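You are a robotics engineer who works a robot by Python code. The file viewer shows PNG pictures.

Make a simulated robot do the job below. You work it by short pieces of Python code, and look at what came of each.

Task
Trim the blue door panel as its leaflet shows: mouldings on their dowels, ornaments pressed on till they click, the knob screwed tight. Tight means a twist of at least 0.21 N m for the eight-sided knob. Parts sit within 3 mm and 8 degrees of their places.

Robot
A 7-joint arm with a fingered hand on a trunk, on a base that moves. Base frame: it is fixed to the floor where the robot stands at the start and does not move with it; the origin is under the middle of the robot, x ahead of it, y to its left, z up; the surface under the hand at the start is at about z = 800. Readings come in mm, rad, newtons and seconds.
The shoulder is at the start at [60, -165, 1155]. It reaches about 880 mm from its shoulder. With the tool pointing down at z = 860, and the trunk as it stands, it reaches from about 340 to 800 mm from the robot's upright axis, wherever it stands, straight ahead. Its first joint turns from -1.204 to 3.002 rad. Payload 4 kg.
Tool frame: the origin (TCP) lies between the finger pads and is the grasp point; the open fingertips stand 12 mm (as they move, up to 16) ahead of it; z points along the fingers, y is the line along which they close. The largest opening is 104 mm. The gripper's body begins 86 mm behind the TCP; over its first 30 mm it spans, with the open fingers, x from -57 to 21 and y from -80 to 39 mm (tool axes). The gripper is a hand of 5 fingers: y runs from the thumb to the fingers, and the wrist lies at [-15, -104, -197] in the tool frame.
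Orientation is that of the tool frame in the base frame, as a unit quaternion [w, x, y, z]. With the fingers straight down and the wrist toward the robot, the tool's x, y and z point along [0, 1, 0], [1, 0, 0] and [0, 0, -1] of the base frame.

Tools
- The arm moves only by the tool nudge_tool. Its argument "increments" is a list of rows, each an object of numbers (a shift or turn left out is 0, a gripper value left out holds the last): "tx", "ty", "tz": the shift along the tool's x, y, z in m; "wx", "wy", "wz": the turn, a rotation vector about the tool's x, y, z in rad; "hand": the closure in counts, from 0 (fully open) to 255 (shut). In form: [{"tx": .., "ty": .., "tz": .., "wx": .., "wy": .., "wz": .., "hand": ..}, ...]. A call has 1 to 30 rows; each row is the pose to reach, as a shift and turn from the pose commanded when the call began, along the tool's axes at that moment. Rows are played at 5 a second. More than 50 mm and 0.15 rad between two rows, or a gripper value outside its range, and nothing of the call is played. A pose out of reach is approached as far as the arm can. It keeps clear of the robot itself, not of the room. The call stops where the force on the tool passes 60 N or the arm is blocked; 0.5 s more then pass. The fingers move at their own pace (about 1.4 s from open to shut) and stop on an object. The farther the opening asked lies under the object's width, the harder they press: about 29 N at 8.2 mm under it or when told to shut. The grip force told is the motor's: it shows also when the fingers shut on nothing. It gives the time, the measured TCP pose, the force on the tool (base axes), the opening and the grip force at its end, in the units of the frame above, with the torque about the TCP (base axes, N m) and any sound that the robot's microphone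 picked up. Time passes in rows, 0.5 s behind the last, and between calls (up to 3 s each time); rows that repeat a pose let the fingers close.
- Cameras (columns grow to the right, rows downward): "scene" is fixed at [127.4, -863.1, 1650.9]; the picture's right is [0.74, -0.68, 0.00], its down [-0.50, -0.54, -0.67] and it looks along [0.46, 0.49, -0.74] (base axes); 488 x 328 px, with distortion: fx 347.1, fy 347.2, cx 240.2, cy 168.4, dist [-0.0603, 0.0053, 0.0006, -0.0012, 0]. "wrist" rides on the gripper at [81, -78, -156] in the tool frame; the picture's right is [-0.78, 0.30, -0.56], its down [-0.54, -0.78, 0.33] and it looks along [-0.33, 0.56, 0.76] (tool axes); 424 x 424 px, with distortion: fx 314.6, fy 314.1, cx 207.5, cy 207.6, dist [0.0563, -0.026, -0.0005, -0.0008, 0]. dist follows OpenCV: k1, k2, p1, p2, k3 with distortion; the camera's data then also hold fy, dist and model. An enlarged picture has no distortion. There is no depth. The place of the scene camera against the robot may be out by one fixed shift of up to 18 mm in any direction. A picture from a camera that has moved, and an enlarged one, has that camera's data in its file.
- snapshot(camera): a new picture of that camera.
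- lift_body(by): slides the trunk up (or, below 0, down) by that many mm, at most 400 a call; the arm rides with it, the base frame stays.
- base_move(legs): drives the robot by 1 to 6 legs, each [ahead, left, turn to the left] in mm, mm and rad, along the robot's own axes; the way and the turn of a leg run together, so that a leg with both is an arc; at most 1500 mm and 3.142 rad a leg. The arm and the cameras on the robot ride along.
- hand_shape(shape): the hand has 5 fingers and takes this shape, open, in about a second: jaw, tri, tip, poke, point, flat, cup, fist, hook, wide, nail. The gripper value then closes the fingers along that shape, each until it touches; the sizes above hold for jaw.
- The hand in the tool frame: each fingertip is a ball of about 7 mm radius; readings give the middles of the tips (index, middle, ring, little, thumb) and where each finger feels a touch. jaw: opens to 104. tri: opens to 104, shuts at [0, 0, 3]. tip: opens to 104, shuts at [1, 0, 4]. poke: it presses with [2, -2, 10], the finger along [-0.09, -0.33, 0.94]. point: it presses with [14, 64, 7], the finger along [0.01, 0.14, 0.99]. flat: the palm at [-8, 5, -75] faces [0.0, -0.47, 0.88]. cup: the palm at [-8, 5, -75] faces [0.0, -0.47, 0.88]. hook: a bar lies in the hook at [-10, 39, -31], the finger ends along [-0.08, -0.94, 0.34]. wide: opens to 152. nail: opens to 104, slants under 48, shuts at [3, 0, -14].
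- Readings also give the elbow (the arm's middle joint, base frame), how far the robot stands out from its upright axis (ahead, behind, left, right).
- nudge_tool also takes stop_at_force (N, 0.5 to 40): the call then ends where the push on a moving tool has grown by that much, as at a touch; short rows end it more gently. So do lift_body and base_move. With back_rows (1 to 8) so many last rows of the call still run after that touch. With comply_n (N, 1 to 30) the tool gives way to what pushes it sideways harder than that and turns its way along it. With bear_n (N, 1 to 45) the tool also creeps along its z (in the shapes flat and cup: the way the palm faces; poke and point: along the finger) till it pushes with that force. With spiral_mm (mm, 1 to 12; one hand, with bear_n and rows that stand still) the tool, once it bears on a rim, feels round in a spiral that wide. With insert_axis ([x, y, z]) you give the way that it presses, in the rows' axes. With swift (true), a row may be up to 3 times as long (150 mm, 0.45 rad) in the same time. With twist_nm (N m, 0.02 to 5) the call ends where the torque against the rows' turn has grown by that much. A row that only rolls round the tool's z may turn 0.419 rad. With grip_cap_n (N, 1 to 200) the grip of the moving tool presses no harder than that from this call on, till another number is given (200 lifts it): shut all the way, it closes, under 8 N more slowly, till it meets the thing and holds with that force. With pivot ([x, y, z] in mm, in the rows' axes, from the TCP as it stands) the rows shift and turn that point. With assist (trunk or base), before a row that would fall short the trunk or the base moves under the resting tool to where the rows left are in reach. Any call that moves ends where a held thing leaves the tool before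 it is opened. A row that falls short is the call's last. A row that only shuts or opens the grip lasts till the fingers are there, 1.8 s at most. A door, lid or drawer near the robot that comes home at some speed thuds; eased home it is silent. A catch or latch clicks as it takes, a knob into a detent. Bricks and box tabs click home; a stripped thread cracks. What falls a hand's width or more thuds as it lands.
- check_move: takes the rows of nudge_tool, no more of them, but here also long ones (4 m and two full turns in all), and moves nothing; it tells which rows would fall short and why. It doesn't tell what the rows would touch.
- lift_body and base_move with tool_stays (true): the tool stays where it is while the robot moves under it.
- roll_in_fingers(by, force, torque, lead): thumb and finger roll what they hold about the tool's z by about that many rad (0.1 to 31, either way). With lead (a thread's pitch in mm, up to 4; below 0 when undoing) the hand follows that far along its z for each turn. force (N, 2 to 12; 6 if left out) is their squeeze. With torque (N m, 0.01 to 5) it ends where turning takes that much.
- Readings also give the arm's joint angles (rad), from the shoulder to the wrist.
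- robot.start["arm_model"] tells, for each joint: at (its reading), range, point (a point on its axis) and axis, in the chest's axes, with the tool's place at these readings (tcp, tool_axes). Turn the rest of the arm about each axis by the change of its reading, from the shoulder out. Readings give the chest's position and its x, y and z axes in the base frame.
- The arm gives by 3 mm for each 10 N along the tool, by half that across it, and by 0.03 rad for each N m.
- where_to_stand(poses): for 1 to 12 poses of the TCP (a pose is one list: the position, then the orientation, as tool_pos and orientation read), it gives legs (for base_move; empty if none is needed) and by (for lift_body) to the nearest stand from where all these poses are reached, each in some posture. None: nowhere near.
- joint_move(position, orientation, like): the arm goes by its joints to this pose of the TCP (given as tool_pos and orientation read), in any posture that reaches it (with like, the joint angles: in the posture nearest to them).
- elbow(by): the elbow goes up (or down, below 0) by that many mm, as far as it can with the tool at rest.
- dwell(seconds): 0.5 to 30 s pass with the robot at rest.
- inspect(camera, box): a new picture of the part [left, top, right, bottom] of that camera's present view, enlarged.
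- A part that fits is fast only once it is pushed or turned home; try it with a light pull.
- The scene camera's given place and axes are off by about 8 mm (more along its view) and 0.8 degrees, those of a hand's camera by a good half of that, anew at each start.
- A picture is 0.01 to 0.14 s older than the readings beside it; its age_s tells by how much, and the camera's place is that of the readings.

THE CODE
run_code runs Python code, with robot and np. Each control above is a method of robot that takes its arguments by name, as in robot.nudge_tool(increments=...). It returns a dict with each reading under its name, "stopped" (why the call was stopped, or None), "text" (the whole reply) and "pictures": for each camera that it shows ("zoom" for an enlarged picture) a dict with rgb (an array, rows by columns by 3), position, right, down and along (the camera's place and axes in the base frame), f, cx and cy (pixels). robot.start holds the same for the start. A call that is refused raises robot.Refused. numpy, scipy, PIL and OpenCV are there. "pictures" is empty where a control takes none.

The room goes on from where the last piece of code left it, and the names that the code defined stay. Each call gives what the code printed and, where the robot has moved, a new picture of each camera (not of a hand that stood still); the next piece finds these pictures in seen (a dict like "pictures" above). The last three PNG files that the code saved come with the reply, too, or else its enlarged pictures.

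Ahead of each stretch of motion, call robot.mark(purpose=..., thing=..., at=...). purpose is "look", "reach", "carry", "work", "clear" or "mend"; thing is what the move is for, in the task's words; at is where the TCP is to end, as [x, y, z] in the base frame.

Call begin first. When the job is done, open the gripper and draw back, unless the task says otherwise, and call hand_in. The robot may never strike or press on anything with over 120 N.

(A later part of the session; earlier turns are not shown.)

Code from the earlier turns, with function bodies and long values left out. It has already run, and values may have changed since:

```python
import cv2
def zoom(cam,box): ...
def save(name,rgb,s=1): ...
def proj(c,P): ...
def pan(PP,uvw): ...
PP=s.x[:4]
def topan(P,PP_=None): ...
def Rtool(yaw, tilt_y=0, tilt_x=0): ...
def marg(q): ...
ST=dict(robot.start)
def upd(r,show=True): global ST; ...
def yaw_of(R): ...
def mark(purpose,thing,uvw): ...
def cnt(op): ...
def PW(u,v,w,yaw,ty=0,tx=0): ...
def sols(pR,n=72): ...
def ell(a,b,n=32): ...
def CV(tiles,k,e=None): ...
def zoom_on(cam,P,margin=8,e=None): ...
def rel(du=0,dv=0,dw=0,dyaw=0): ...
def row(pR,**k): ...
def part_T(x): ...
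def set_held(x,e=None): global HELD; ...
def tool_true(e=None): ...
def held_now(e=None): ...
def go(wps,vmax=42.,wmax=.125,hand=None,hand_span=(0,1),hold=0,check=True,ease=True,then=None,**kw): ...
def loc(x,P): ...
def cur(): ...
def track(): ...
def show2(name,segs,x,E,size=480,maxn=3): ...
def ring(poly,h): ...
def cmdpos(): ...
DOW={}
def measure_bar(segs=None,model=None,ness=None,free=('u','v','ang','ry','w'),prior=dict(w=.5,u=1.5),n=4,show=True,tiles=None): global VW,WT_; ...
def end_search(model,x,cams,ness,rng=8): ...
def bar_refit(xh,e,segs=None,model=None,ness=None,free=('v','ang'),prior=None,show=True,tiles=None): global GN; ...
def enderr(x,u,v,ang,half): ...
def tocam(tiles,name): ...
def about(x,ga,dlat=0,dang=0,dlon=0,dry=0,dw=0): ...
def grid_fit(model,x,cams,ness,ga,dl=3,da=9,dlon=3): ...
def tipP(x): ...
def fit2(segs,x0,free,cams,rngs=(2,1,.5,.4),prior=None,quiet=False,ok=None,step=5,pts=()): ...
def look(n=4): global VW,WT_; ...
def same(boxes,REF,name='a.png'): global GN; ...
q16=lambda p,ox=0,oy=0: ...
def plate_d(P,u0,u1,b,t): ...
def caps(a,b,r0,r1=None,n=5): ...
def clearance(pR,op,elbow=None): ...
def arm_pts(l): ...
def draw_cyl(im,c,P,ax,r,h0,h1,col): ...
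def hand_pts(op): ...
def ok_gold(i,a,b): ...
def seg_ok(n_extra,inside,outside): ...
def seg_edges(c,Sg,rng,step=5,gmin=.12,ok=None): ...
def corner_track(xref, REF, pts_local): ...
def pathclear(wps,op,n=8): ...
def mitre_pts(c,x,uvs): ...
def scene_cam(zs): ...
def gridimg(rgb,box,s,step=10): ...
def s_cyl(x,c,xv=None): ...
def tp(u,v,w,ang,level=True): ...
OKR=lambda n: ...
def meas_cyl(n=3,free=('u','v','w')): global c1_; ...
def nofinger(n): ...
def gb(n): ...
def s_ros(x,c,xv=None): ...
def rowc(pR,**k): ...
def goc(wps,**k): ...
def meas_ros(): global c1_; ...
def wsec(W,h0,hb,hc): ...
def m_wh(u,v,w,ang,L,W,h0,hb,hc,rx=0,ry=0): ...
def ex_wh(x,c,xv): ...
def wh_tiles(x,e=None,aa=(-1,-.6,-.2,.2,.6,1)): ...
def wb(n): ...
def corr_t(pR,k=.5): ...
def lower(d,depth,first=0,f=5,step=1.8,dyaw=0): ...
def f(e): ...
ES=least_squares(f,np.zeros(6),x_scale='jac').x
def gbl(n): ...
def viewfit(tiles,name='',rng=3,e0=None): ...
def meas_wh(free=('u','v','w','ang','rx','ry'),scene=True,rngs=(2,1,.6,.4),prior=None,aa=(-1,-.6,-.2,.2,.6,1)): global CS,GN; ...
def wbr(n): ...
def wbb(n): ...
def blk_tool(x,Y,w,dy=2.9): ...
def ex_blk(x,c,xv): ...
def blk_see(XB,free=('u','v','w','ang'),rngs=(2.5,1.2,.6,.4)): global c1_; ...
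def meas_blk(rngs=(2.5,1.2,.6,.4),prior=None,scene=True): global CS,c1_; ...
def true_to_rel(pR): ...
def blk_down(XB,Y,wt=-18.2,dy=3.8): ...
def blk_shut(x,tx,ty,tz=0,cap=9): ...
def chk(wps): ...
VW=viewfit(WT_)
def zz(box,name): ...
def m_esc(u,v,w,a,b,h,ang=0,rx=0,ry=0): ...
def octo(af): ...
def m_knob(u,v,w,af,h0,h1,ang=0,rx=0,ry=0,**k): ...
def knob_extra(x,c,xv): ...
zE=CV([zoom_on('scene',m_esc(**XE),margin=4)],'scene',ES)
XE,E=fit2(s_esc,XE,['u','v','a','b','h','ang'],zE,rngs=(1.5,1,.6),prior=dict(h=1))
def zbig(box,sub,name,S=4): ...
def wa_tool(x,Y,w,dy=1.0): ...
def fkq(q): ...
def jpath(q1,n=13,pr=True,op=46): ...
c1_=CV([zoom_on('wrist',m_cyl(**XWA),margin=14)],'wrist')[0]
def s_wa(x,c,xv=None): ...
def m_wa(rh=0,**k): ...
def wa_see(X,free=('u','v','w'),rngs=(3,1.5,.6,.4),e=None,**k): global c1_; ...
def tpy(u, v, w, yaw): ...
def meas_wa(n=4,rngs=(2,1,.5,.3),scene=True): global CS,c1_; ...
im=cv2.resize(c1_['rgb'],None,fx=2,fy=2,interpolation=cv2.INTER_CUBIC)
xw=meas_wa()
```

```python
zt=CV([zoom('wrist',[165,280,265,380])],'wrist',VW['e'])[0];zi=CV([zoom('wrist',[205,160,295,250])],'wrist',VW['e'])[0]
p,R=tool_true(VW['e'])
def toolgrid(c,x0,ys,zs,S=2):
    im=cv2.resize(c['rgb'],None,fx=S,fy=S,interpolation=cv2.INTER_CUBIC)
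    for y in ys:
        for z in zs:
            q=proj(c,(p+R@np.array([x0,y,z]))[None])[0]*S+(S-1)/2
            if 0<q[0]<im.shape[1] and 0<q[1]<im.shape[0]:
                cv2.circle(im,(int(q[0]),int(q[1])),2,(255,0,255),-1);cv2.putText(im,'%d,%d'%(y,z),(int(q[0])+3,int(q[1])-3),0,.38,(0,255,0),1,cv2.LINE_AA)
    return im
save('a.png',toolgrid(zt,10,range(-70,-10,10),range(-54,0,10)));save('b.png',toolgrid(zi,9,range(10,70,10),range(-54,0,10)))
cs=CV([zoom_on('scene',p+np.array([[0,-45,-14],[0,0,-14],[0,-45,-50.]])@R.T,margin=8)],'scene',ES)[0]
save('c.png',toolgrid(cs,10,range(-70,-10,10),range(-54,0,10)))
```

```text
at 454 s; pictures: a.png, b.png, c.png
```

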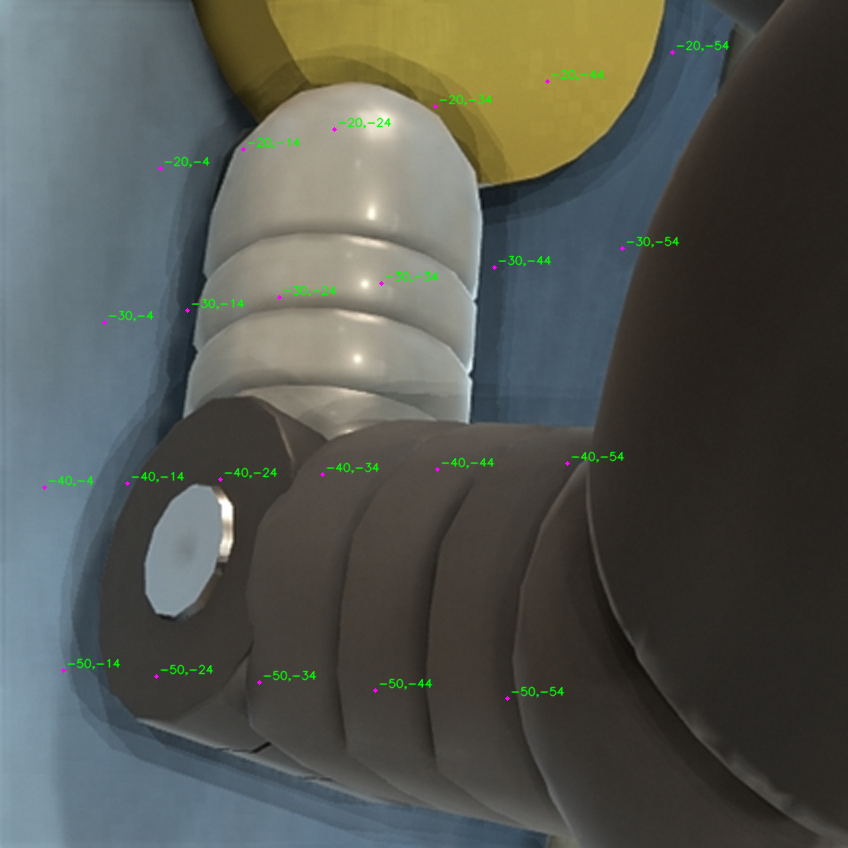

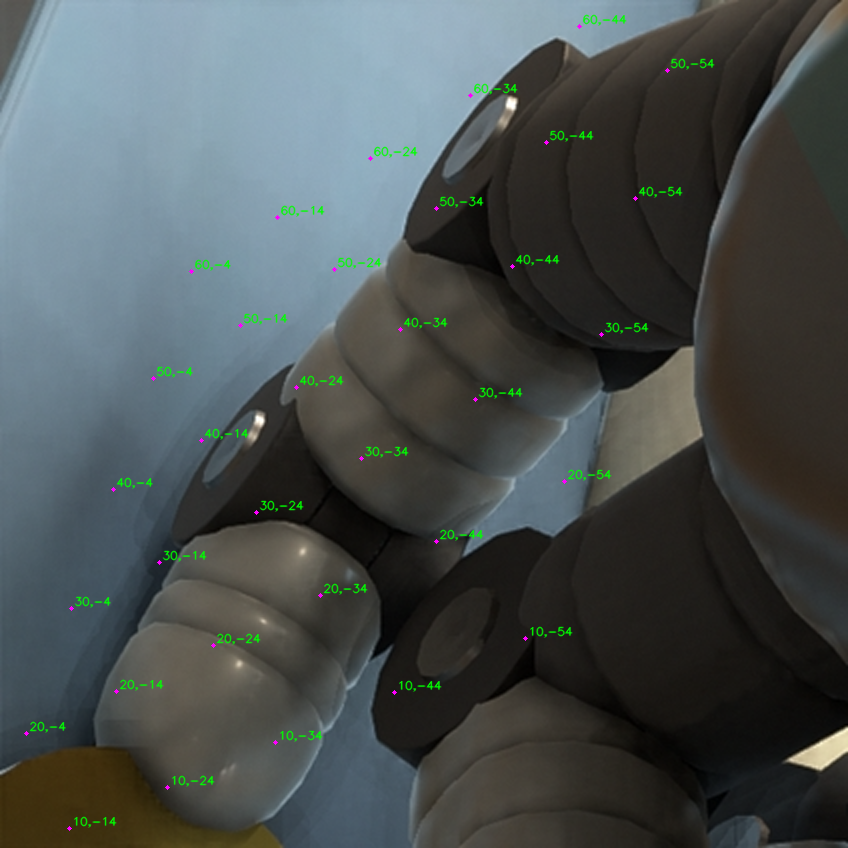

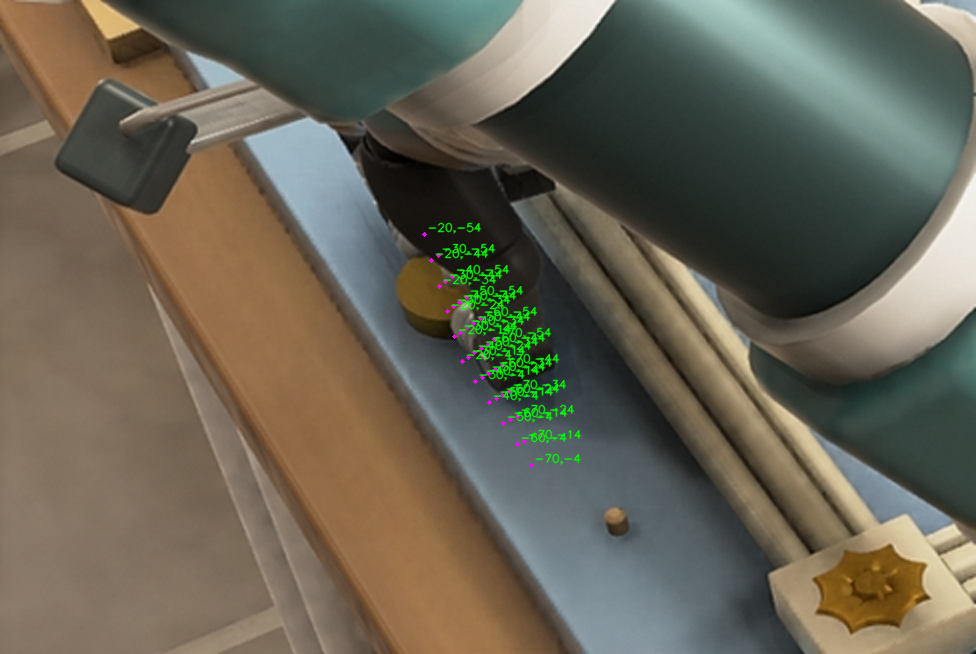

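```python
mark('clear','round backplate',[0,-158,30])
r=upd(robot.nudge_tool(increments=[dict(row(rel(0,0,1.2)),hand=cnt(42))],grip_cap_n=6));print(r['fingertips'])
Y=XE['ang']+90
def es_tool(x,Y,w,tx=1.0,ty=-.5):
    R=Rtool(Y);return (pan(PP,[x['u'],x['v'],w])-R@np.array([tx,ty,0]),R)
W_=[rel(0,0,22),PW(60,-145,45,96),PW(260,-50,60,135),PW(420,25,38,Y-6),es_tool(XE,Y,8)]
go(W_,check='only');pathclear(W_+[es_tool(XE,Y,-26)],44)
chk(W_+[es_tool(XE,Y,-26),es_tool(XE,Y,20),PW(280,-70,45,135),PW(110,-158,30,90),PW(110,-158,-8,90)])
for q,e in sols(es_tool(XE,Y,-26),24):
    if q[5]<0 and q[1]<1.6: print(q.round(2),e.round(),marg(q).min().round(2),clearance(es_tool(XE,Y,-26),44,e).round())
```

```text
t=454.3 pan [   2.02 -157.16   -7.02] yaw 89.80 tilt [-0.41  0.68] F [0.0, 0.2, -0.5] T [-0.02, 0.03, 0.01] w 29.5 g 0.1 stop: None
   > touch: [[1.2, 15.2, -13.9], -, -, -, -]
   > joints allow a turn about the tool's z of: [1.92, -3.665]
[[2.0, 21.1, -13.1], [-9.3, -1.7, -58.7], [-25.3, -4.7, -65.6], [-37.2, -6.2, -70.9], [1.3, -24.1, -14.8]]
16 every row is in reach
[array([332., 677., 534.]), array([318., 634., 509.]), array([206., 430., 356.]), array([111., 248., 260.]), array([ 85., 207., 247.]), array([ 68., 198., 247.])]
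every row is in reach
[ 0.38  1.02 -0.9   1.1   1.56 -1.55 -2.71] [547. -97. 356.] 0.29 [ 68. 198. 247.]
[ 0.23  0.92 -0.54  1.1   1.34 -1.69 -2.73] [ 541. -121.  324.] 0.27 [ 68. 198. 247.]
[ 0.15  0.8  -0.26  1.1   1.11 -1.82 -2.78] [ 524. -142.  294.] 0.18 [ 68. 198. 247.]
[ 0.12  0.67 -0.01  1.1   0.86 -1.94 -2.86] [ 499. -158.  266.] 0.07 [ 68. 198. 247.]
[ 0.57  0.06  1.24  1.1  -0.86 -1.94  2.58] [ 283. -123.  247.] 0.06 [ 68. 198. 247.]
[ 0.7   0.03  1.46  1.1  -1.11 -1.83  2.5 ] [260. -99. 270.] 0.18 [ 68. 198. 247.]
[ 0.83  0.03  1.68  1.1  -1.34 -1.69  2.45] [245. -74. 298.] 0.31 [ 68. 198. 247.]
[ 0.96  0.06  1.9   1.1  -1.56 -1.55  2.43] [241. -48. 330.] 0.45 [ 68. 198. 247.]
[ 1.08  0.11  2.12  1.1  -1.78 -1.41  2.45] [248. -24. 362.] 0.45 [ 68. 198. 247.]
[ 1.19  0.19  2.33  1.1  -2.01 -1.28  2.49] [264.  -3. 392.] 0.24 [ 68. 198. 247.]
[ 1.28  0.29  2.53  1.1  -2.26 -1.16  2.57] [289.  13. 420.] 0.03 [ 68. 198. 247.]
[ 1.14  1.02 -2.24  1.1   2.26 -1.16 -2.86] [506. -22. 439.] 0.15 [ 68. 198. 247.]
[ 0.9   1.08 -1.8   1.1   2.02 -1.28 -2.77] [529. -46. 416.] 0.23 [ 68. 198. 247.]
[ 0.62  1.08 -1.33  1.1   1.78 -1.41 -2.73] [543. -71. 388.] 0.27 [ 68. 198. 247.]
at 455 s; pictures: scene, wrist
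```

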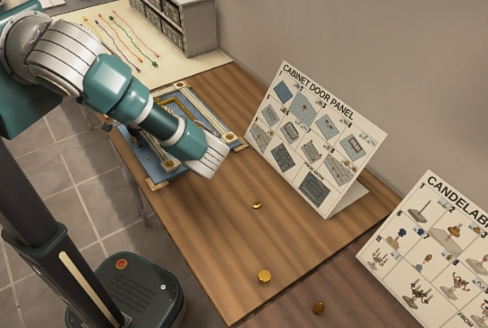

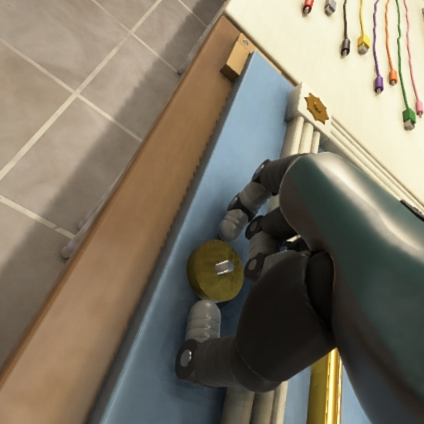

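```python
r=upd(robot.nudge_tool(increments=[dict(hand=cnt(44))],grip_cap_n=9));print(r['fingertips'])
assert r['width']>40
mark('reach','keyhole plate',[XE['u'],XE['v'],-25])
W_=[rel(0,0,22),PW(60,-145,45,96),PW(260,-50,60,135),PW(420,25,38,Y-6),es_tool(XE,Y,8)]
r=go(W_,hold=1);print(r['joint angles'],topan(np.array(r['elbow'])).round())
def s_es(x,c,xv=None):
    xv=x if xv is None else xv
    p,R=part_T(xv);o=R.T@(c['position']-p);P=ell(x['a'],x['b'],48);Pv=ell(xv['a'],xv['b'],48)
    M=(Pv+np.roll(Pv,-1,0))/2;N=M/np.array([xv['a'],xv['b']])**2;N/=np.linalg.norm(N,axis=1)[:,None];D=o[:2]-M;D/=np.linalg.norm(D,axis=1)[:,None];vis=(N*D).sum(1)>.25
    return loc(x,np.concatenate([ring(P,0)[vis],ring(P,x['h'])[(N*D).sum(1)<-.1]]))
def es_see(X,free=('u','v','w','ang'),rngs=(3,1.5,.6,.4),e=None,**k):
    global c1_
    c1_=CV([zoom_on('wrist',m_esc(**X),margin=10,e=e)],'wrist',e)[0]
    x,E=fit2(s_es,X,list(free),[c1_],rngs=rngs,**k);show2('a.png',s_es,x,E,size=640)
    p,R=cur();print('in tool',(R.T@(pan(PP,[x['u'],x['v'],x['w']])-p)).round(2),'rel ang %.2f'%((x['ang']-yaw_of(R))%180-90),ST['fingertips']);return x
xe=es_see(XE,free=('u','v','ang','a','b','h'))
```

```text
t=455.3 pan [   1.96 -157.08   -6.91] yaw 89.80 tilt [-0.41  0.69] F [-0.2, -0.2, 0.5] T [-0.01, -0.02, 0.0] w 42.5 g 0.1 stop: None
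   > mean force: [-0.06, 0.01, 0.2]
   > joints allow a turn about the tool's z of: [1.92, -3.665]
[[1.1, 29.0, -12.6], [-8.8, -3.0, -48.6], [-25.2, -7.4, -55.8], [-37.5, -7.8, -62.6], [0.5, -30.2, -14.9]]
t=459.3 pan [451.6   39.8    7.09] yaw 177.27 tilt [0.18 0.13] F [-0.1, 0.5, 0.0] T [0.0, -0.01, 0.0] w 42.6 g 0.1 stop: None
   > joints allow a turn about the tool's z of: [1.745, -0.698]
[0.771, 1.173, -1.494, 1.257, 1.848, -1.398, -2.649] [559. -67. 421.]
u=454.46(0.23) v=38.58(0.20) ang=84.89(0.90) a=17.46(0.22) b=11.33(0.21) h=7.55(0.85) n [118] mad 0.021
in tool [ 2.84  1.03 25.3 ] rel ang -2.38 [[1.1, 29.0, -12.6], [-9.6, -3.6, -47.1], [-25.3, -6.9, -54.3], [-37.5, -7.8, -62.6], [0.5, -30.2, -14.9]]
at 459 s; pictures: scene, wrist, a.png
```

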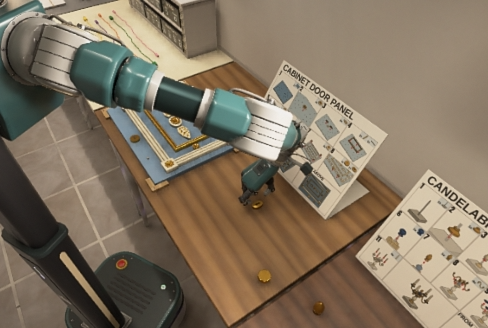

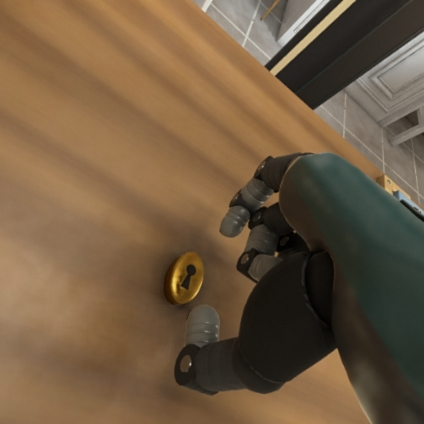

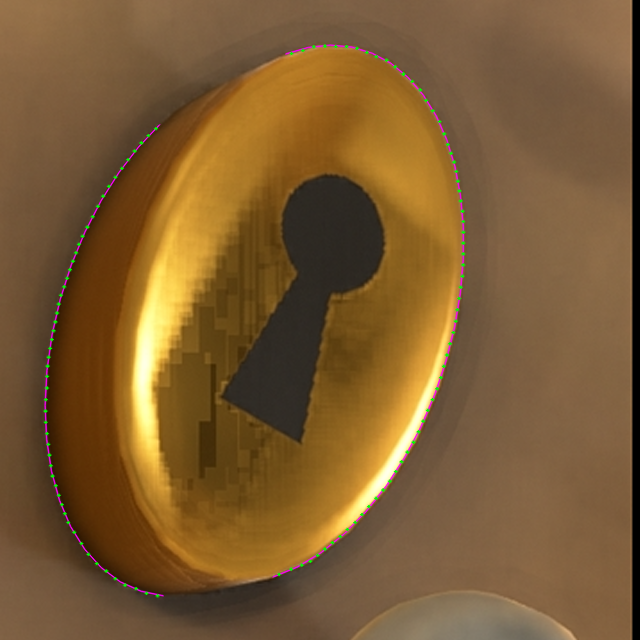

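```python
def key_segs(x):
    t=np.radians(np.linspace(40,320,15));C=np.c_[x['kc']+x['kr']*np.cos(t),x['kr']*np.sin(t),0*t+x['kh']]
    x0=x['kc']+x['kr']+.8;Q=np.array([[x0,x['ky0'],x['kh']],[x['kx'],x['ky1'],x['kh']],[x['kx'],-x['ky1'],x['kh']],[x0,-x['ky0'],x['kh']]])
    return np.concatenate([np.stack([C[:-1],C[1:]],1),np.stack([Q[:-1],Q[1:]],1)])
def s_es2(x,c,xv=None): return np.concatenate([s_es(x,c,xv),loc(x,key_segs(x))])
def m_es2(u,v,w,a,b,h,ang=0,rx=0,ry=0,**k): return m_esc(u,v,w,a,b,h,ang,rx,ry)
xe2=dict(xe,kc=-3.8,kr=3.6,kh=9.3,kx=8.3,ky0=1.3,ky1=3.,ang=86)
xe2,E=fit2(s_es2,xe2,['u','v','ang','a','b','h','kc','kr','kh','kx','ky0','ky1'],[c1_],rngs=(1.5,1,.6,.3));show2('a.png',s_es2,xe2,E,size=640)
xs_,E=fit2(s_es2,xe2,['u','v','ang'],zE,rngs=(1.5,1,.6));show2('b.png',s_es2,xs_,E,size=640)
```

```text
u=454.46(0.24) v=38.57(0.21) ang=84.86(0.93) a=17.47(0.23) b=11.34(0.22) h=7.52(0.88) kc=-3.78(16.75) kr=3.62(10.93) kh=9.05(0.72) kx=8.30(20.00) ky0=1.30(20.00) ky1=3.00(20.00) n [120] mad 0.019
u=454.74(0.04) v=39.21(0.06) ang=88.00(0.44) n [52] mad 0.049
at 459 s; pictures: a.png, b.png
```

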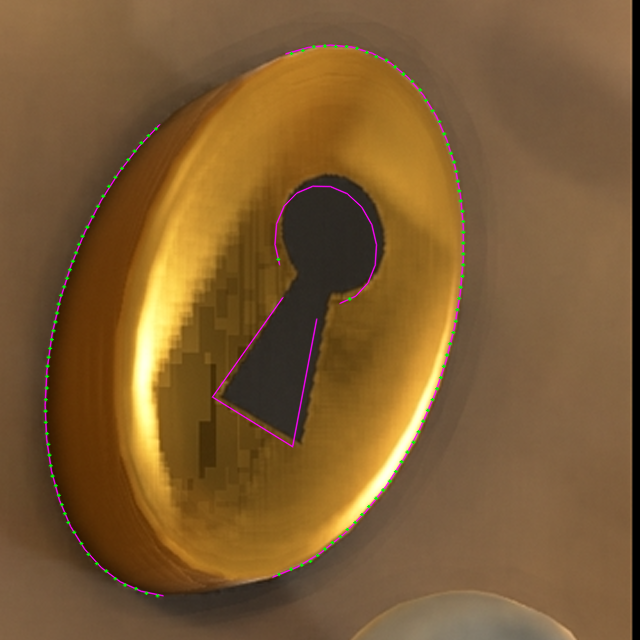

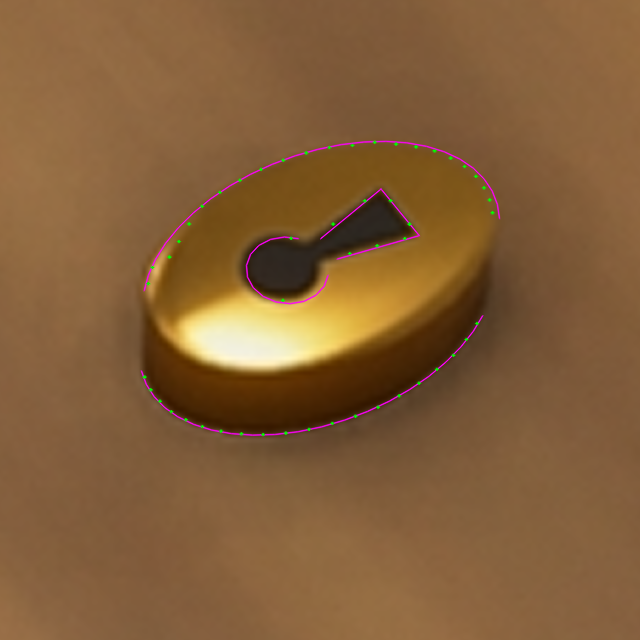

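```python
from scipy import ndimage as ndi
def keyblob(c,x,kh=9.3,pr=True):
    g=np.arange(-13,13.01,.08);gx,gy=np.meshgrid(g,g[np.abs(g)<7]);P=loc(x,np.c_[gx.ravel(),gy.ravel(),np.full(gx.size,kh)]);uv=proj(c,P)
    im=np.stack([ndi.map_coordinates(c['rgb'][...,k].astype(float),[uv[:,1],uv[:,0]],order=1).reshape(gx.shape) for k in range(3)],-1)
    s=(im[...,0]-im[...,2])/(im[...,0]+10);m=(s<.42)&(im.max(-1)<110)
    L,n=ndi.label(m);k=L[gx.shape[0]//2,np.argmin(np.abs(g+3.5))]
    if k==0: print('no blob');return None
    m=L==k;X=np.c_[gx[m],gy[m]];mu=X.mean(0);ev,V=np.linalg.eigh(np.cov(X.T));a=np.degrees(np.arctan(V[1,1]/V[0,1]))
    if pr: print('keyhole centre',mu.round(2),'d ang %.2f -> %.2f'%(a,x['ang']+a),'x range',X[:,0].min().round(2),X[:,0].max().round(2),'area %.1f'%(m.sum()*.0064))
    return mu,x['ang']+a
keyblob(c1_,xe);keyblob(zE[0],xs_)
xe3,E=fit2(s_es,dict(xe,ang=87),['u','v','a','b','h'],[c1_],rngs=(1,.6,.3));keyblob(c1_,xe3)
xs_,E=fit2(s_es,xe3,['u','v'],zE,rngs=(1,.6));keyblob(zE[0],xs_)
```

```text
keyhole centre [-0.37  0.15] d ang 1.25 -> 86.14 x range -8.04 8.04 area 73.9
keyhole centre [-0.26  0.34] d ang -2.61 -> 85.39 x range -6.76 7.4 area 39.3
u=455.01(0.07) v=39.03(0.06) a=16.96(0.08) b=10.83(0.07) h=9.53(0.25) n [115] mad 0.027
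keyhole centre [-0.84  0.69] d ang -0.85 -> 86.15 x range -8.52 7.48 area 73.9
u=455.33(0.04) v=38.85(0.08) n [39] mad 0.089
keyhole centre [0.06 0.95] d ang -1.60 -> 85.40 x range -6.44 7.72 area 39.3
at 459 s; pictures: none, as the robot has not moved
```

```python
xe3,E=fit2(s_es,dict(xe,ang=86.1),['u','v','a','b','h'],[c1_],rngs=(1,.6,.3));keyblob(c1_,xe3)
XE=dict(xe3);Y=176.1
d=topan(cur()[0])-topan(cmdpos());print(d)
T=dict(XE,u=XE['u']-.4*d[0],v=XE['v']-.4*d[1])
r=goc([es_tool(T,Y,w_,1.6,-.8) for w_ in (2,-5,-12,-17,-20,-20,-20)],stop_at_force=2)
xe=es_see(XE);keyblob(c1_,xe);print(topan(cur()[0])-topan(cmdpos()))
```

```text
u=454.76(0.06) v=38.83(0.06) a=17.19(0.07) b=11.06(0.06) h=8.64(0.23) n [117] mad 0.024
keyhole centre [-0.64  0.44] d ang 0.03 -> 86.13 x range -8.28 7.72 area 73.9
[-2.3    1.134 -0.897]
t=461.1 pan [455.03  39.29 -19.8 ] yaw 176.24 tilt [0.24 0.27] F [-0.5, -0.8, 0.2] T [0.03, 0.01, -0.04] w 42.6 g 0.0 stop: None
   > mean force: [-0.1, 0.03, -0.08]
   > joints allow a turn about the tool's z of: [2.967, -0.698]
u=455.41(0.10) v=39.59(0.08) w=-18.49(0.17) ang=85.94(0.23) n [118] mad 0.021
in tool [ 0.36 -0.31 -1.3 ] rel ang -0.31 [[1.1, 29.0, -12.6], [-9.6, -3.6, -47.1], [-25.3, -6.9, -54.3], [-37.5, -7.8, -62.6], [0.5, -30.2, -14.9]]
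keyhole centre [-0.72  0.5 ] d ang 0.26 -> 86.20 x range -8.28 7.56 area 72.0
[0.705 1.633 0.221]
at 461 s; pictures: scene, wrist, a.png
```

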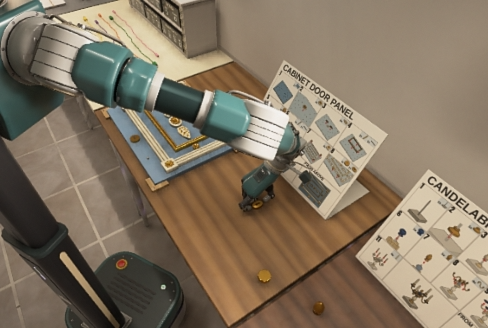

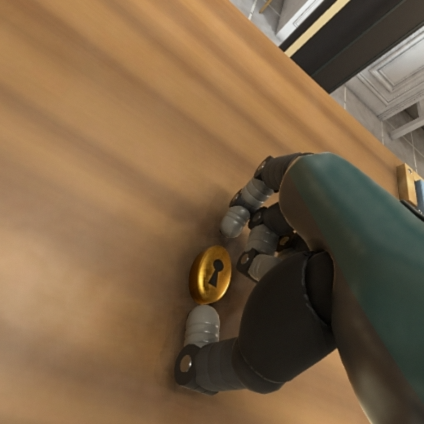

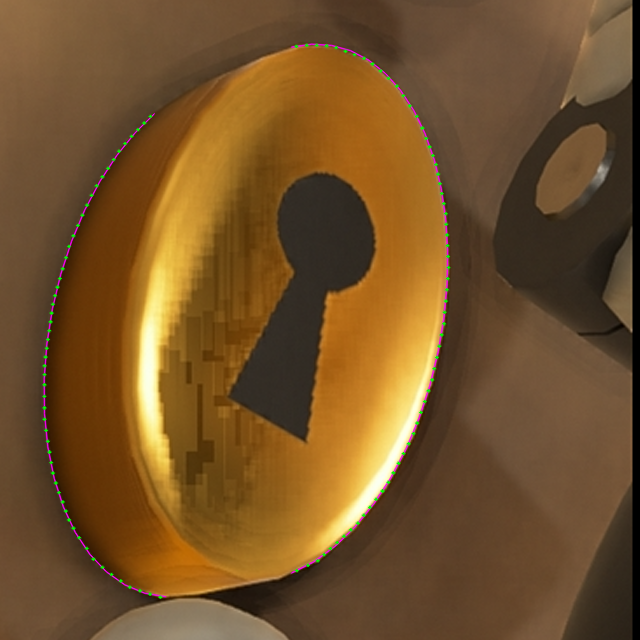

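```python
d=dict(tx=-.0009,ty=.0003)
r=upd(robot.nudge_tool(increments=[dict(d,tz=.002)]+[dict(d,tz=.0035)]*4,bear_n=3))
xe=es_see(xe);keyblob(c1_,xe,10);print(topan(cur()[0])-topan(cmdpos()))
```

```text
t=462.5 pan [453.51  39.42 -25.8 ] yaw 176.26 tilt [0.18 0.21] F [0.0, -0.9, 2.4] T [-0.01, 0.03, -0.01] w 43.8 g 0.1 stop: None
   > mean force: [-0.28, -0.01, 2.6]
   > touch: [[6.0, 26.3, -6.1], -, -, -, [-2.6, -23.6, -6.8]]
   > joints allow a turn about the tool's z of: [2.967, -0.698]
u=454.71(0.10) v=39.09(0.08) w=-18.99(0.16) ang=85.98(0.24) n [117] mad 0.023
in tool [ 1.25  0.28 -6.8 ] rel ang -0.28 [[1.3, 30.1, -14.1], [-9.6, -3.6, -47.1], [-25.3, -6.9, -54.3], [-37.5, -7.8, -62.6], [0.5, -30.2, -14.9]]
keyhole centre [-0.36  0.09] d ang 0.25 -> 86.23 x range -7.88 7.88 area 70.9
[ 0.394  1.745 -0.687]
at 463 s; pictures: scene, wrist, a.png
```

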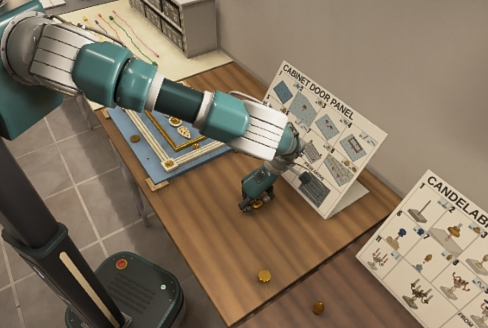

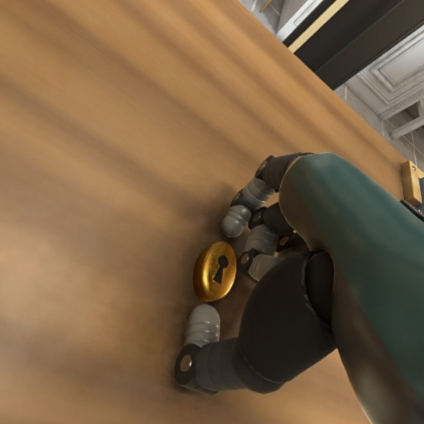

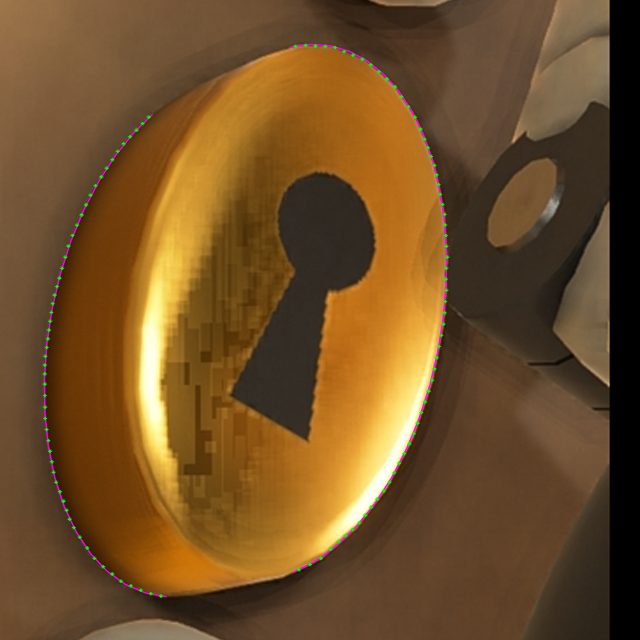

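```python
r=upd(robot.nudge_tool(increments=[dict(hand=255.),dict(hand=255.)],bear_n=3,grip_cap_n=5))
xe=es_see(xe,rngs=(2,1,.5,.3));keyblob(c1_,xe,10);print(topan(cur()[0])-topan(cmdpos()))
```

```text
t=463.4 pan [452.43  38.87 -24.82] yaw 176.26 tilt [0.1  0.27] F [-0.4, 0.0, 1.9] T [-0.03, 0.0, -0.01] w 31.1 g 5.2 stop: None
   > mean force: [-0.79, 0.02, 2.73]
   > touch: [[3.7, 17.3, -8.8], -, -, -, [1.1, -19.9, -12.6]]
   > joints allow a turn about the tool's z of: [2.967, -0.698]
u=454.48(0.11) v=38.96(0.09) w=-17.87(0.18) ang=86.02(0.26) n [110] mad 0.020
in tool [ 2.06 -0.19 -6.95] rel ang -0.24 [[1.6, 20.1, -13.5], [-9.6, -3.6, -47.1], [-25.3, -6.9, -54.3], [-37.5, -7.8, -62.6], [1.3, -25.5, -15.5]]
keyhole centre [-0.32  0.09] d ang 0.27 -> 86.29 x range -7.8 7.88 area 70.8
[-0.7    1.56   1.297]
at 463 s; pictures: scene, wrist, a.png
```

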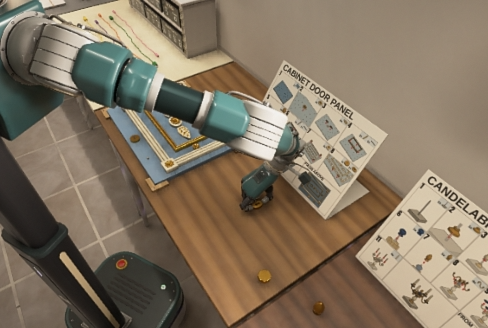

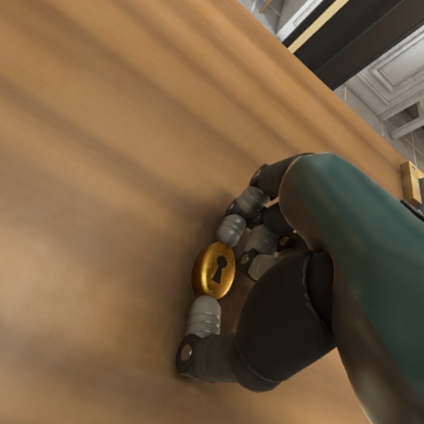

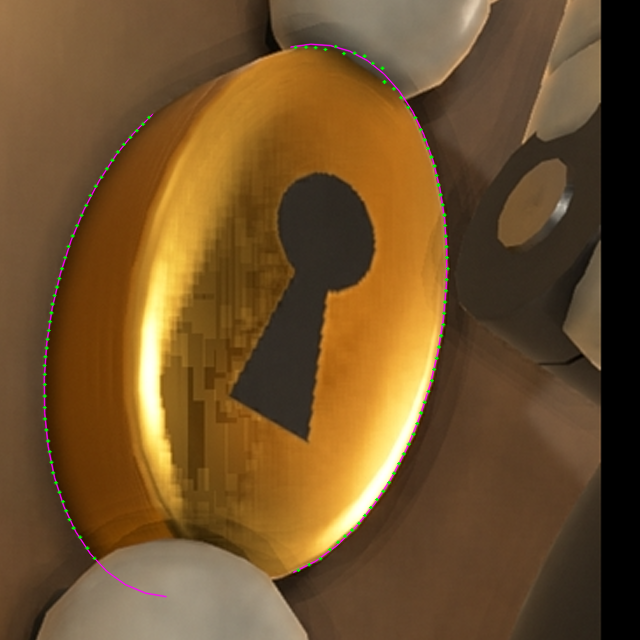

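```python
set_held(dict(xe,ang=86.2))
mark('carry','keyhole plate',[110,-158.4,-7])
r=upd(robot.nudge_tool(increments=[row(rel(0,0,d)) for d in (3,9,17,25,33,33)],grip_cap_n=6))
xe=es_see(held_now(),rngs=(2,1,.5,.3));keyblob(c1_,xe,10)
xe6=es_see(xe,free=('u','v','w','ang','rx','ry'),rngs=(.6,.3),prior=dict(rx=3,ry=3,w=1));keyblob(c1_,xe6,10)
```

```text
in hand [ 2.06 -0.19 -6.95] [ 0.1  -0.27 89.94]
t=465.0 pan [452.34  38.59   5.04] yaw 176.28 tilt [0.22 0.21] F [-0.4, 0.8, -0.5] T [0.04, 0.02, 0.04] w 28.8 g 2.1 stop: None
   > touch: [[1.5, 16.3, -12.9], -, -, -, [3.0, -19.1, -14.8]]
   > joints allow a turn about the tool's z of: [1.571, -0.698]
u=454.47(0.12) v=37.92(0.10) w=10.82(0.20) ang=85.24(0.28) n [108] mad 0.034
in tool [ 2.19  0.55 -5.77] rel ang -1.04 [[2.0, 21.3, -12.2], [-9.5, -3.2, -54.3], [-25.1, -6.1, -61.9], [-36.9, -7.5, -67.2], [2.2, -24.0, -14.8]]
keyhole centre [-0.52  0.15] d ang 0.07 -> 85.31 x range -8.04 7.64 area 72.4
u=454.65(0.33) v=38.20(0.23) w=11.19(0.45) ang=84.17(0.82) rx=0.46(1.26) ry=-1.69(0.82) n [110] mad 0.020
in tool [ 2.36  0.27 -6.14] rel ang -2.11 [[2.0, 21.3, -12.2], [-9.5, -3.2, -54.3], [-25.1, -6.1, -61.9], [-36.9, -7.5, -67.2], [2.2, -24.0, -14.8]]
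keyhole centre [-0.35  0.19] d ang 0.17 -> 84.34 x range -7.96 7.96 area 72.9
at 465 s; pictures: scene, wrist, a.png
```

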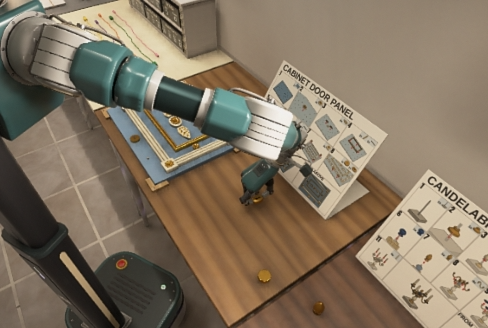

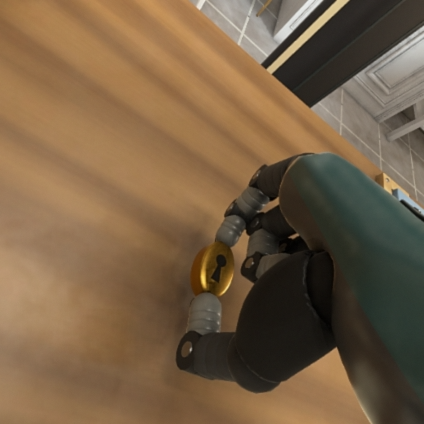

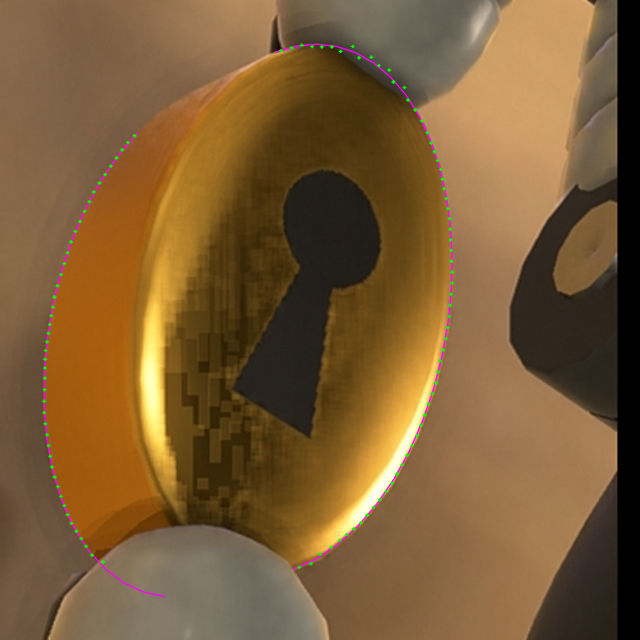

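```python
s=robot.snapshot(camera='wrist');print(s['text'][:700])
xe=es_see(xe6,free=('u','v','w','ang','rx','ry'),rngs=(.6,.3),prior=dict(rx=3,ry=3,w=1));keyblob(c1_,xe,10)
```

```text
taken
u=454.72(0.33) v=38.29(0.22) w=11.31(0.45) ang=83.75(0.80) rx=0.46(1.26) ry=-2.22(0.78) n [109] mad 0.020
in tool [ 2.42  0.17 -6.26] rel ang -2.54 [[2.0, 21.3, -12.2], [-9.5, -3.2, -54.3], [-25.1, -6.1, -61.9], [-36.9, -7.5, -67.2], [2.2, -24.0, -14.8]]
keyhole centre [-0.3   0.18] d ang 0.28 -> 84.03 x range -7.96 8.04 area 73.2
at 465 s; pictures: a.png
```

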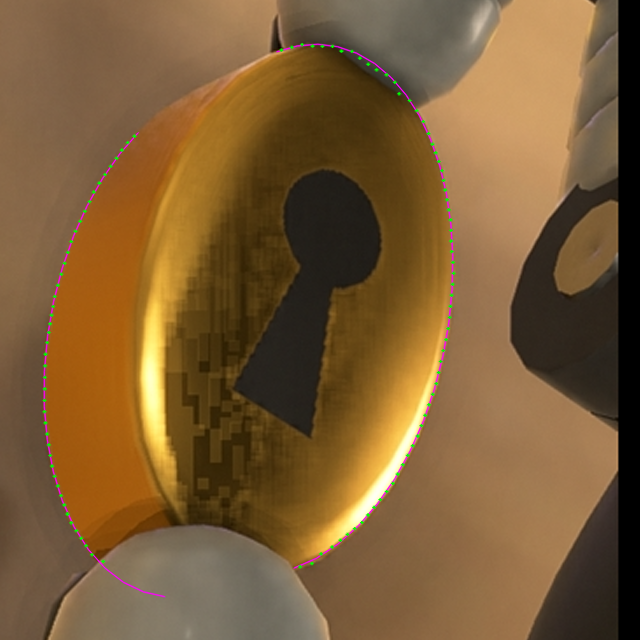

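```python
set_held(dict(xe6,rx=0.2,ry=-1.5,ang=84.5))
T_=tp(110,-158.4,12.5,0,False);print(topan(T_[0]),yaw_of(T_[1]))
W_=[PW(430,20,20,170),PW(290,-90,32,128),PW(140,-154,27,95),T_]
go(W_,check='only')
r=go(W_,vmax=28,wmax=.1,hold=2)
print(r['joint angles'],topan(np.array(r['elbow'])).round())
def meas_es(n=4,rngs=(2,1,.5,.3),scene=True):
    global c1_,CS
    xh=look(n);c1_=CV([zoom_on('wrist',m_esc(**xh),margin=10,e=VW['e'])],'wrist',VW['e'])[0]
    CS=CV([zoom_on('scene',m_esc(**xh),margin=10)],'scene',ES)
    x,E=fit2(s_es,xh,['u','v','w','ang','rx','ry'],[c1_]+(CS if scene else []),rngs=rngs,prior=dict(w=.7,rx=2,ry=2));show2('a.png',s_es,x,E,size=640,maxn=2);keyblob(c1_,x,10);track();return x
xe=meas_es()
```

```text
in hand [ 2.36  0.27 -6.14] [ 0.43 -1.7  88.21]
[ 110.012 -156.081    6.337] 91.7783725302354
14 every row is in reach
t=469.1 pan [ 110.15 -153.85    7.95] yaw 91.82 tilt [0.6  1.61] F [-0.3, -0.4, -0.7] T [-0.03, -0.01, 0.0] w 28.6 g 3.3 stop: None
   > mean force: [0.37, 0.32, -0.55]
   > touch: [[3.4, 15.2, -14.1], -, -, -, [3.7, -18.0, -14.6]]
   > joints allow a turn about the tool's z of: [2.269, -4.189]
[0.356, 0.873, -1.307, 2.014, 0.49, -0.611, 0.148] [ 519. -112.  310.]
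view: lines 0 mad 0.000 dowels 0 mad 0.000 marks ['bNL', 'bNR', 'gl', 'gn', 'gr', 'wl', 'wn'] mad 0.108 e [-0.6 -1.  -0.  -0.   1.3  1.6] sd tcp [0.12 0.22 0.33]
{'u': 109.51, 'v': -157.07, 'w': 14.27, 'ang': -0.05, 'rx': -0.22, 'ry': -0.04}
u=110.13(0.14) v=-158.17(0.15) w=14.54(0.21) ang=-0.70(0.53) rx=-0.05(0.97) ry=1.32(0.51) n [108, 26] mad 0.027
keyhole centre [-0.34  0.07] d ang 0.20 -> -0.50 x range -7.96 7.96 area 73.2
true-cmd [-0.24  1.63  1.66] [-3.7 -0.8 -1.1]
at 469 s; pictures: scene, wrist, a.png
```

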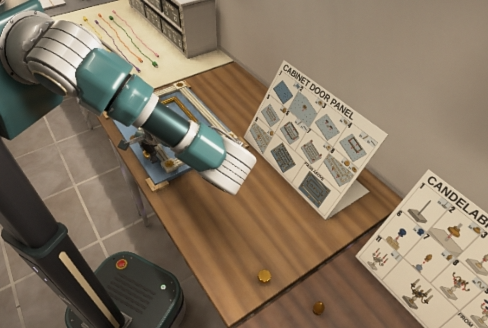

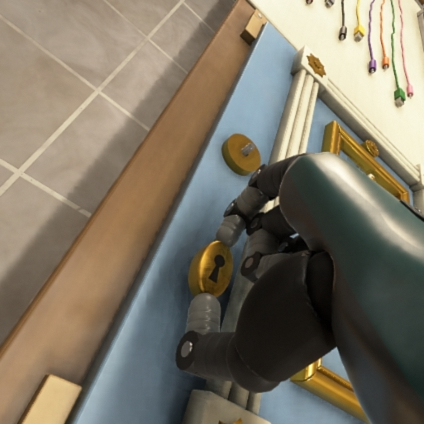

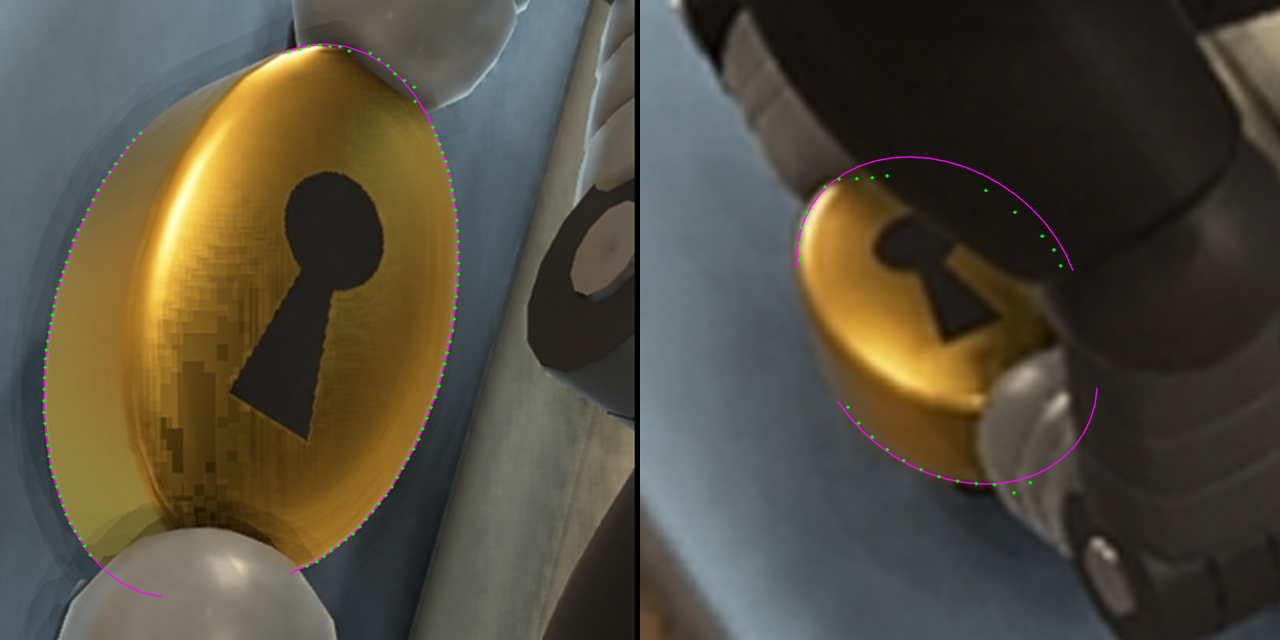

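```python
DOW.pop('key',None)
set_held(dict(xe,ry=.7),VW['e'])
r=upd(robot.nudge_tool(increments=[row(rel(0,-.1,d,.5)) for d in (-2,-4,-5.8,-5.8,-5.8)],stop_at_force=1.5))
xe=meas_es()
```

```text
in hand [ 3.47 -0.31 -6.42] [ 0.62 -0.96 87.57]
t=470.3 pan [ 111.31 -154.65    1.21] yaw 92.25 tilt [0.69 1.68] F [-0.5, -0.1, -0.3] T [0.0, -0.02, 0.03] w 28.6 g 3.3 stop: None
   > mean force: [-0.53, 0.28, -0.27]
   > touch: [[3.3, 15.5, -15.0], -, -, -, [3.6, -17.3, -13.8]]
   > joints allow a turn about the tool's z of: [2.269, -4.189]
view: lines 0 mad 0.000 dowels 0 mad 0.000 marks ['bNL', 'bNR', 'gf', 'gl', 'gn', 'gr', 'wl', 'wn'] mad 0.126 e [-1.  -1.5  0.7  0.4  0.6  0.4] sd tcp [0.12 0.21 0.28]
{'u': 110.66, 'v': -159.35, 'w': 7.2, 'ang': -0.19, 'rx': -0.14, 'ry': 0.73}
u=110.79(0.20) v=-159.54(0.22) w=7.51(0.32) ang=-0.29(0.76) rx=-0.41(1.25) ry=1.07(0.72) n [98, 18] mad 0.021
keyhole centre [-0.26  0.04] d ang -0.07 -> -0.35 x range -7.88 8.12 area 74.4
true-cmd [ 0.17  0.27 -0.09] [-5.6 -0.1 -0.8]
at 470 s; pictures: scene, wrist, a.png
```

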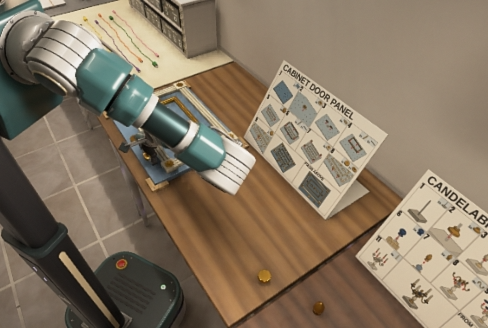

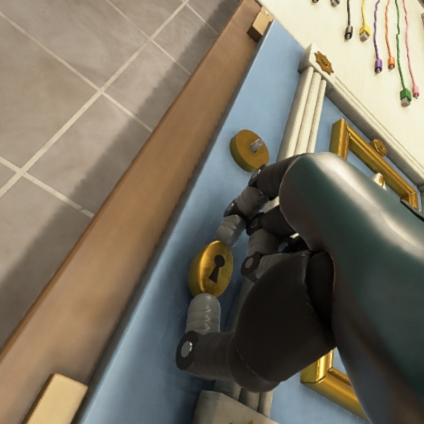

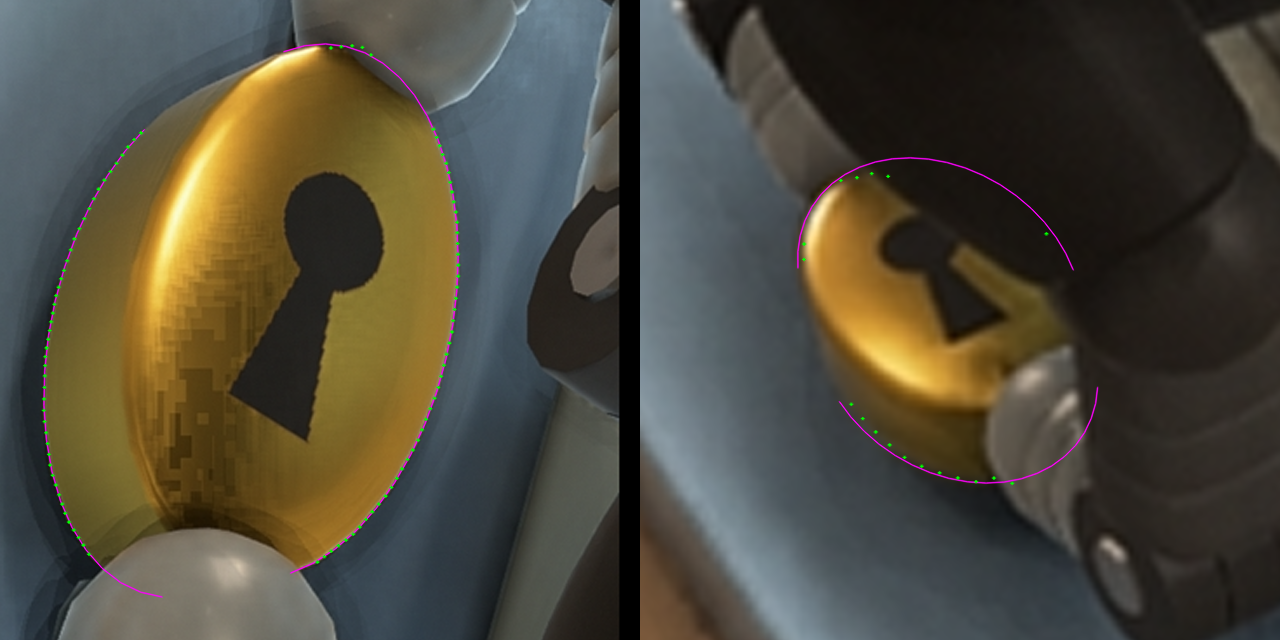

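```python
set_held(dict(xe,ry=.7),VW['e'])
r=upd(robot.nudge_tool(increments=[row(rel(-.55,.75,d)) for d in (0,-1.2,-2.6,-4,-5.4,-6.8,-8.2)],stop_at_force=3))
xe=meas_es()
```

```text
in hand [ 3.68 -0.43 -6.73] [ 0.35 -0.99 87.47]
t=472.0 pan [ 109.76 -153.79   -6.54] yaw 92.31 tilt [0.64 1.72] F [0.4, 0.1, 1.4] T [-0.02, -0.03, -0.01] w 28.6 g 3.2 stop: None
   > touch: [[3.1, 14.8, -14.0], -, -, -, [4.0, -17.8, -14.1]]
   > joints allow a turn about the tool's z of: [2.094, -4.189]
view: lines 0 mad 0.000 dowels 0 mad 0.000 marks ['bNL', 'gl', 'gn', 'gr', 'wl', 'wn'] mad 0.148 e [-0.6 -1.3  0.1  0.6 -0.3  0. ] sd tcp [0.21 0.3  0.36]
{'u': 109.63, 'v': -158.6, 'w': 0.31, 'ang': -0.18, 'rx': -0.38, 'ry': 0.73}
u=109.62(0.14) v=-158.33(0.16) w=0.75(0.22) ang=0.32(0.61) rx=0.40(1.13) ry=1.13(0.51) n [98, 18] mad 0.021
keyhole centre [-0.31  0.11] d ang -0.24 -> 0.08 x range -7.96 8.04 area 73.9
true-cmd [-0.52  0.68  1.12] [-5.   0.4  0.9]
at 472 s; pictures: scene, wrist, a.png
```

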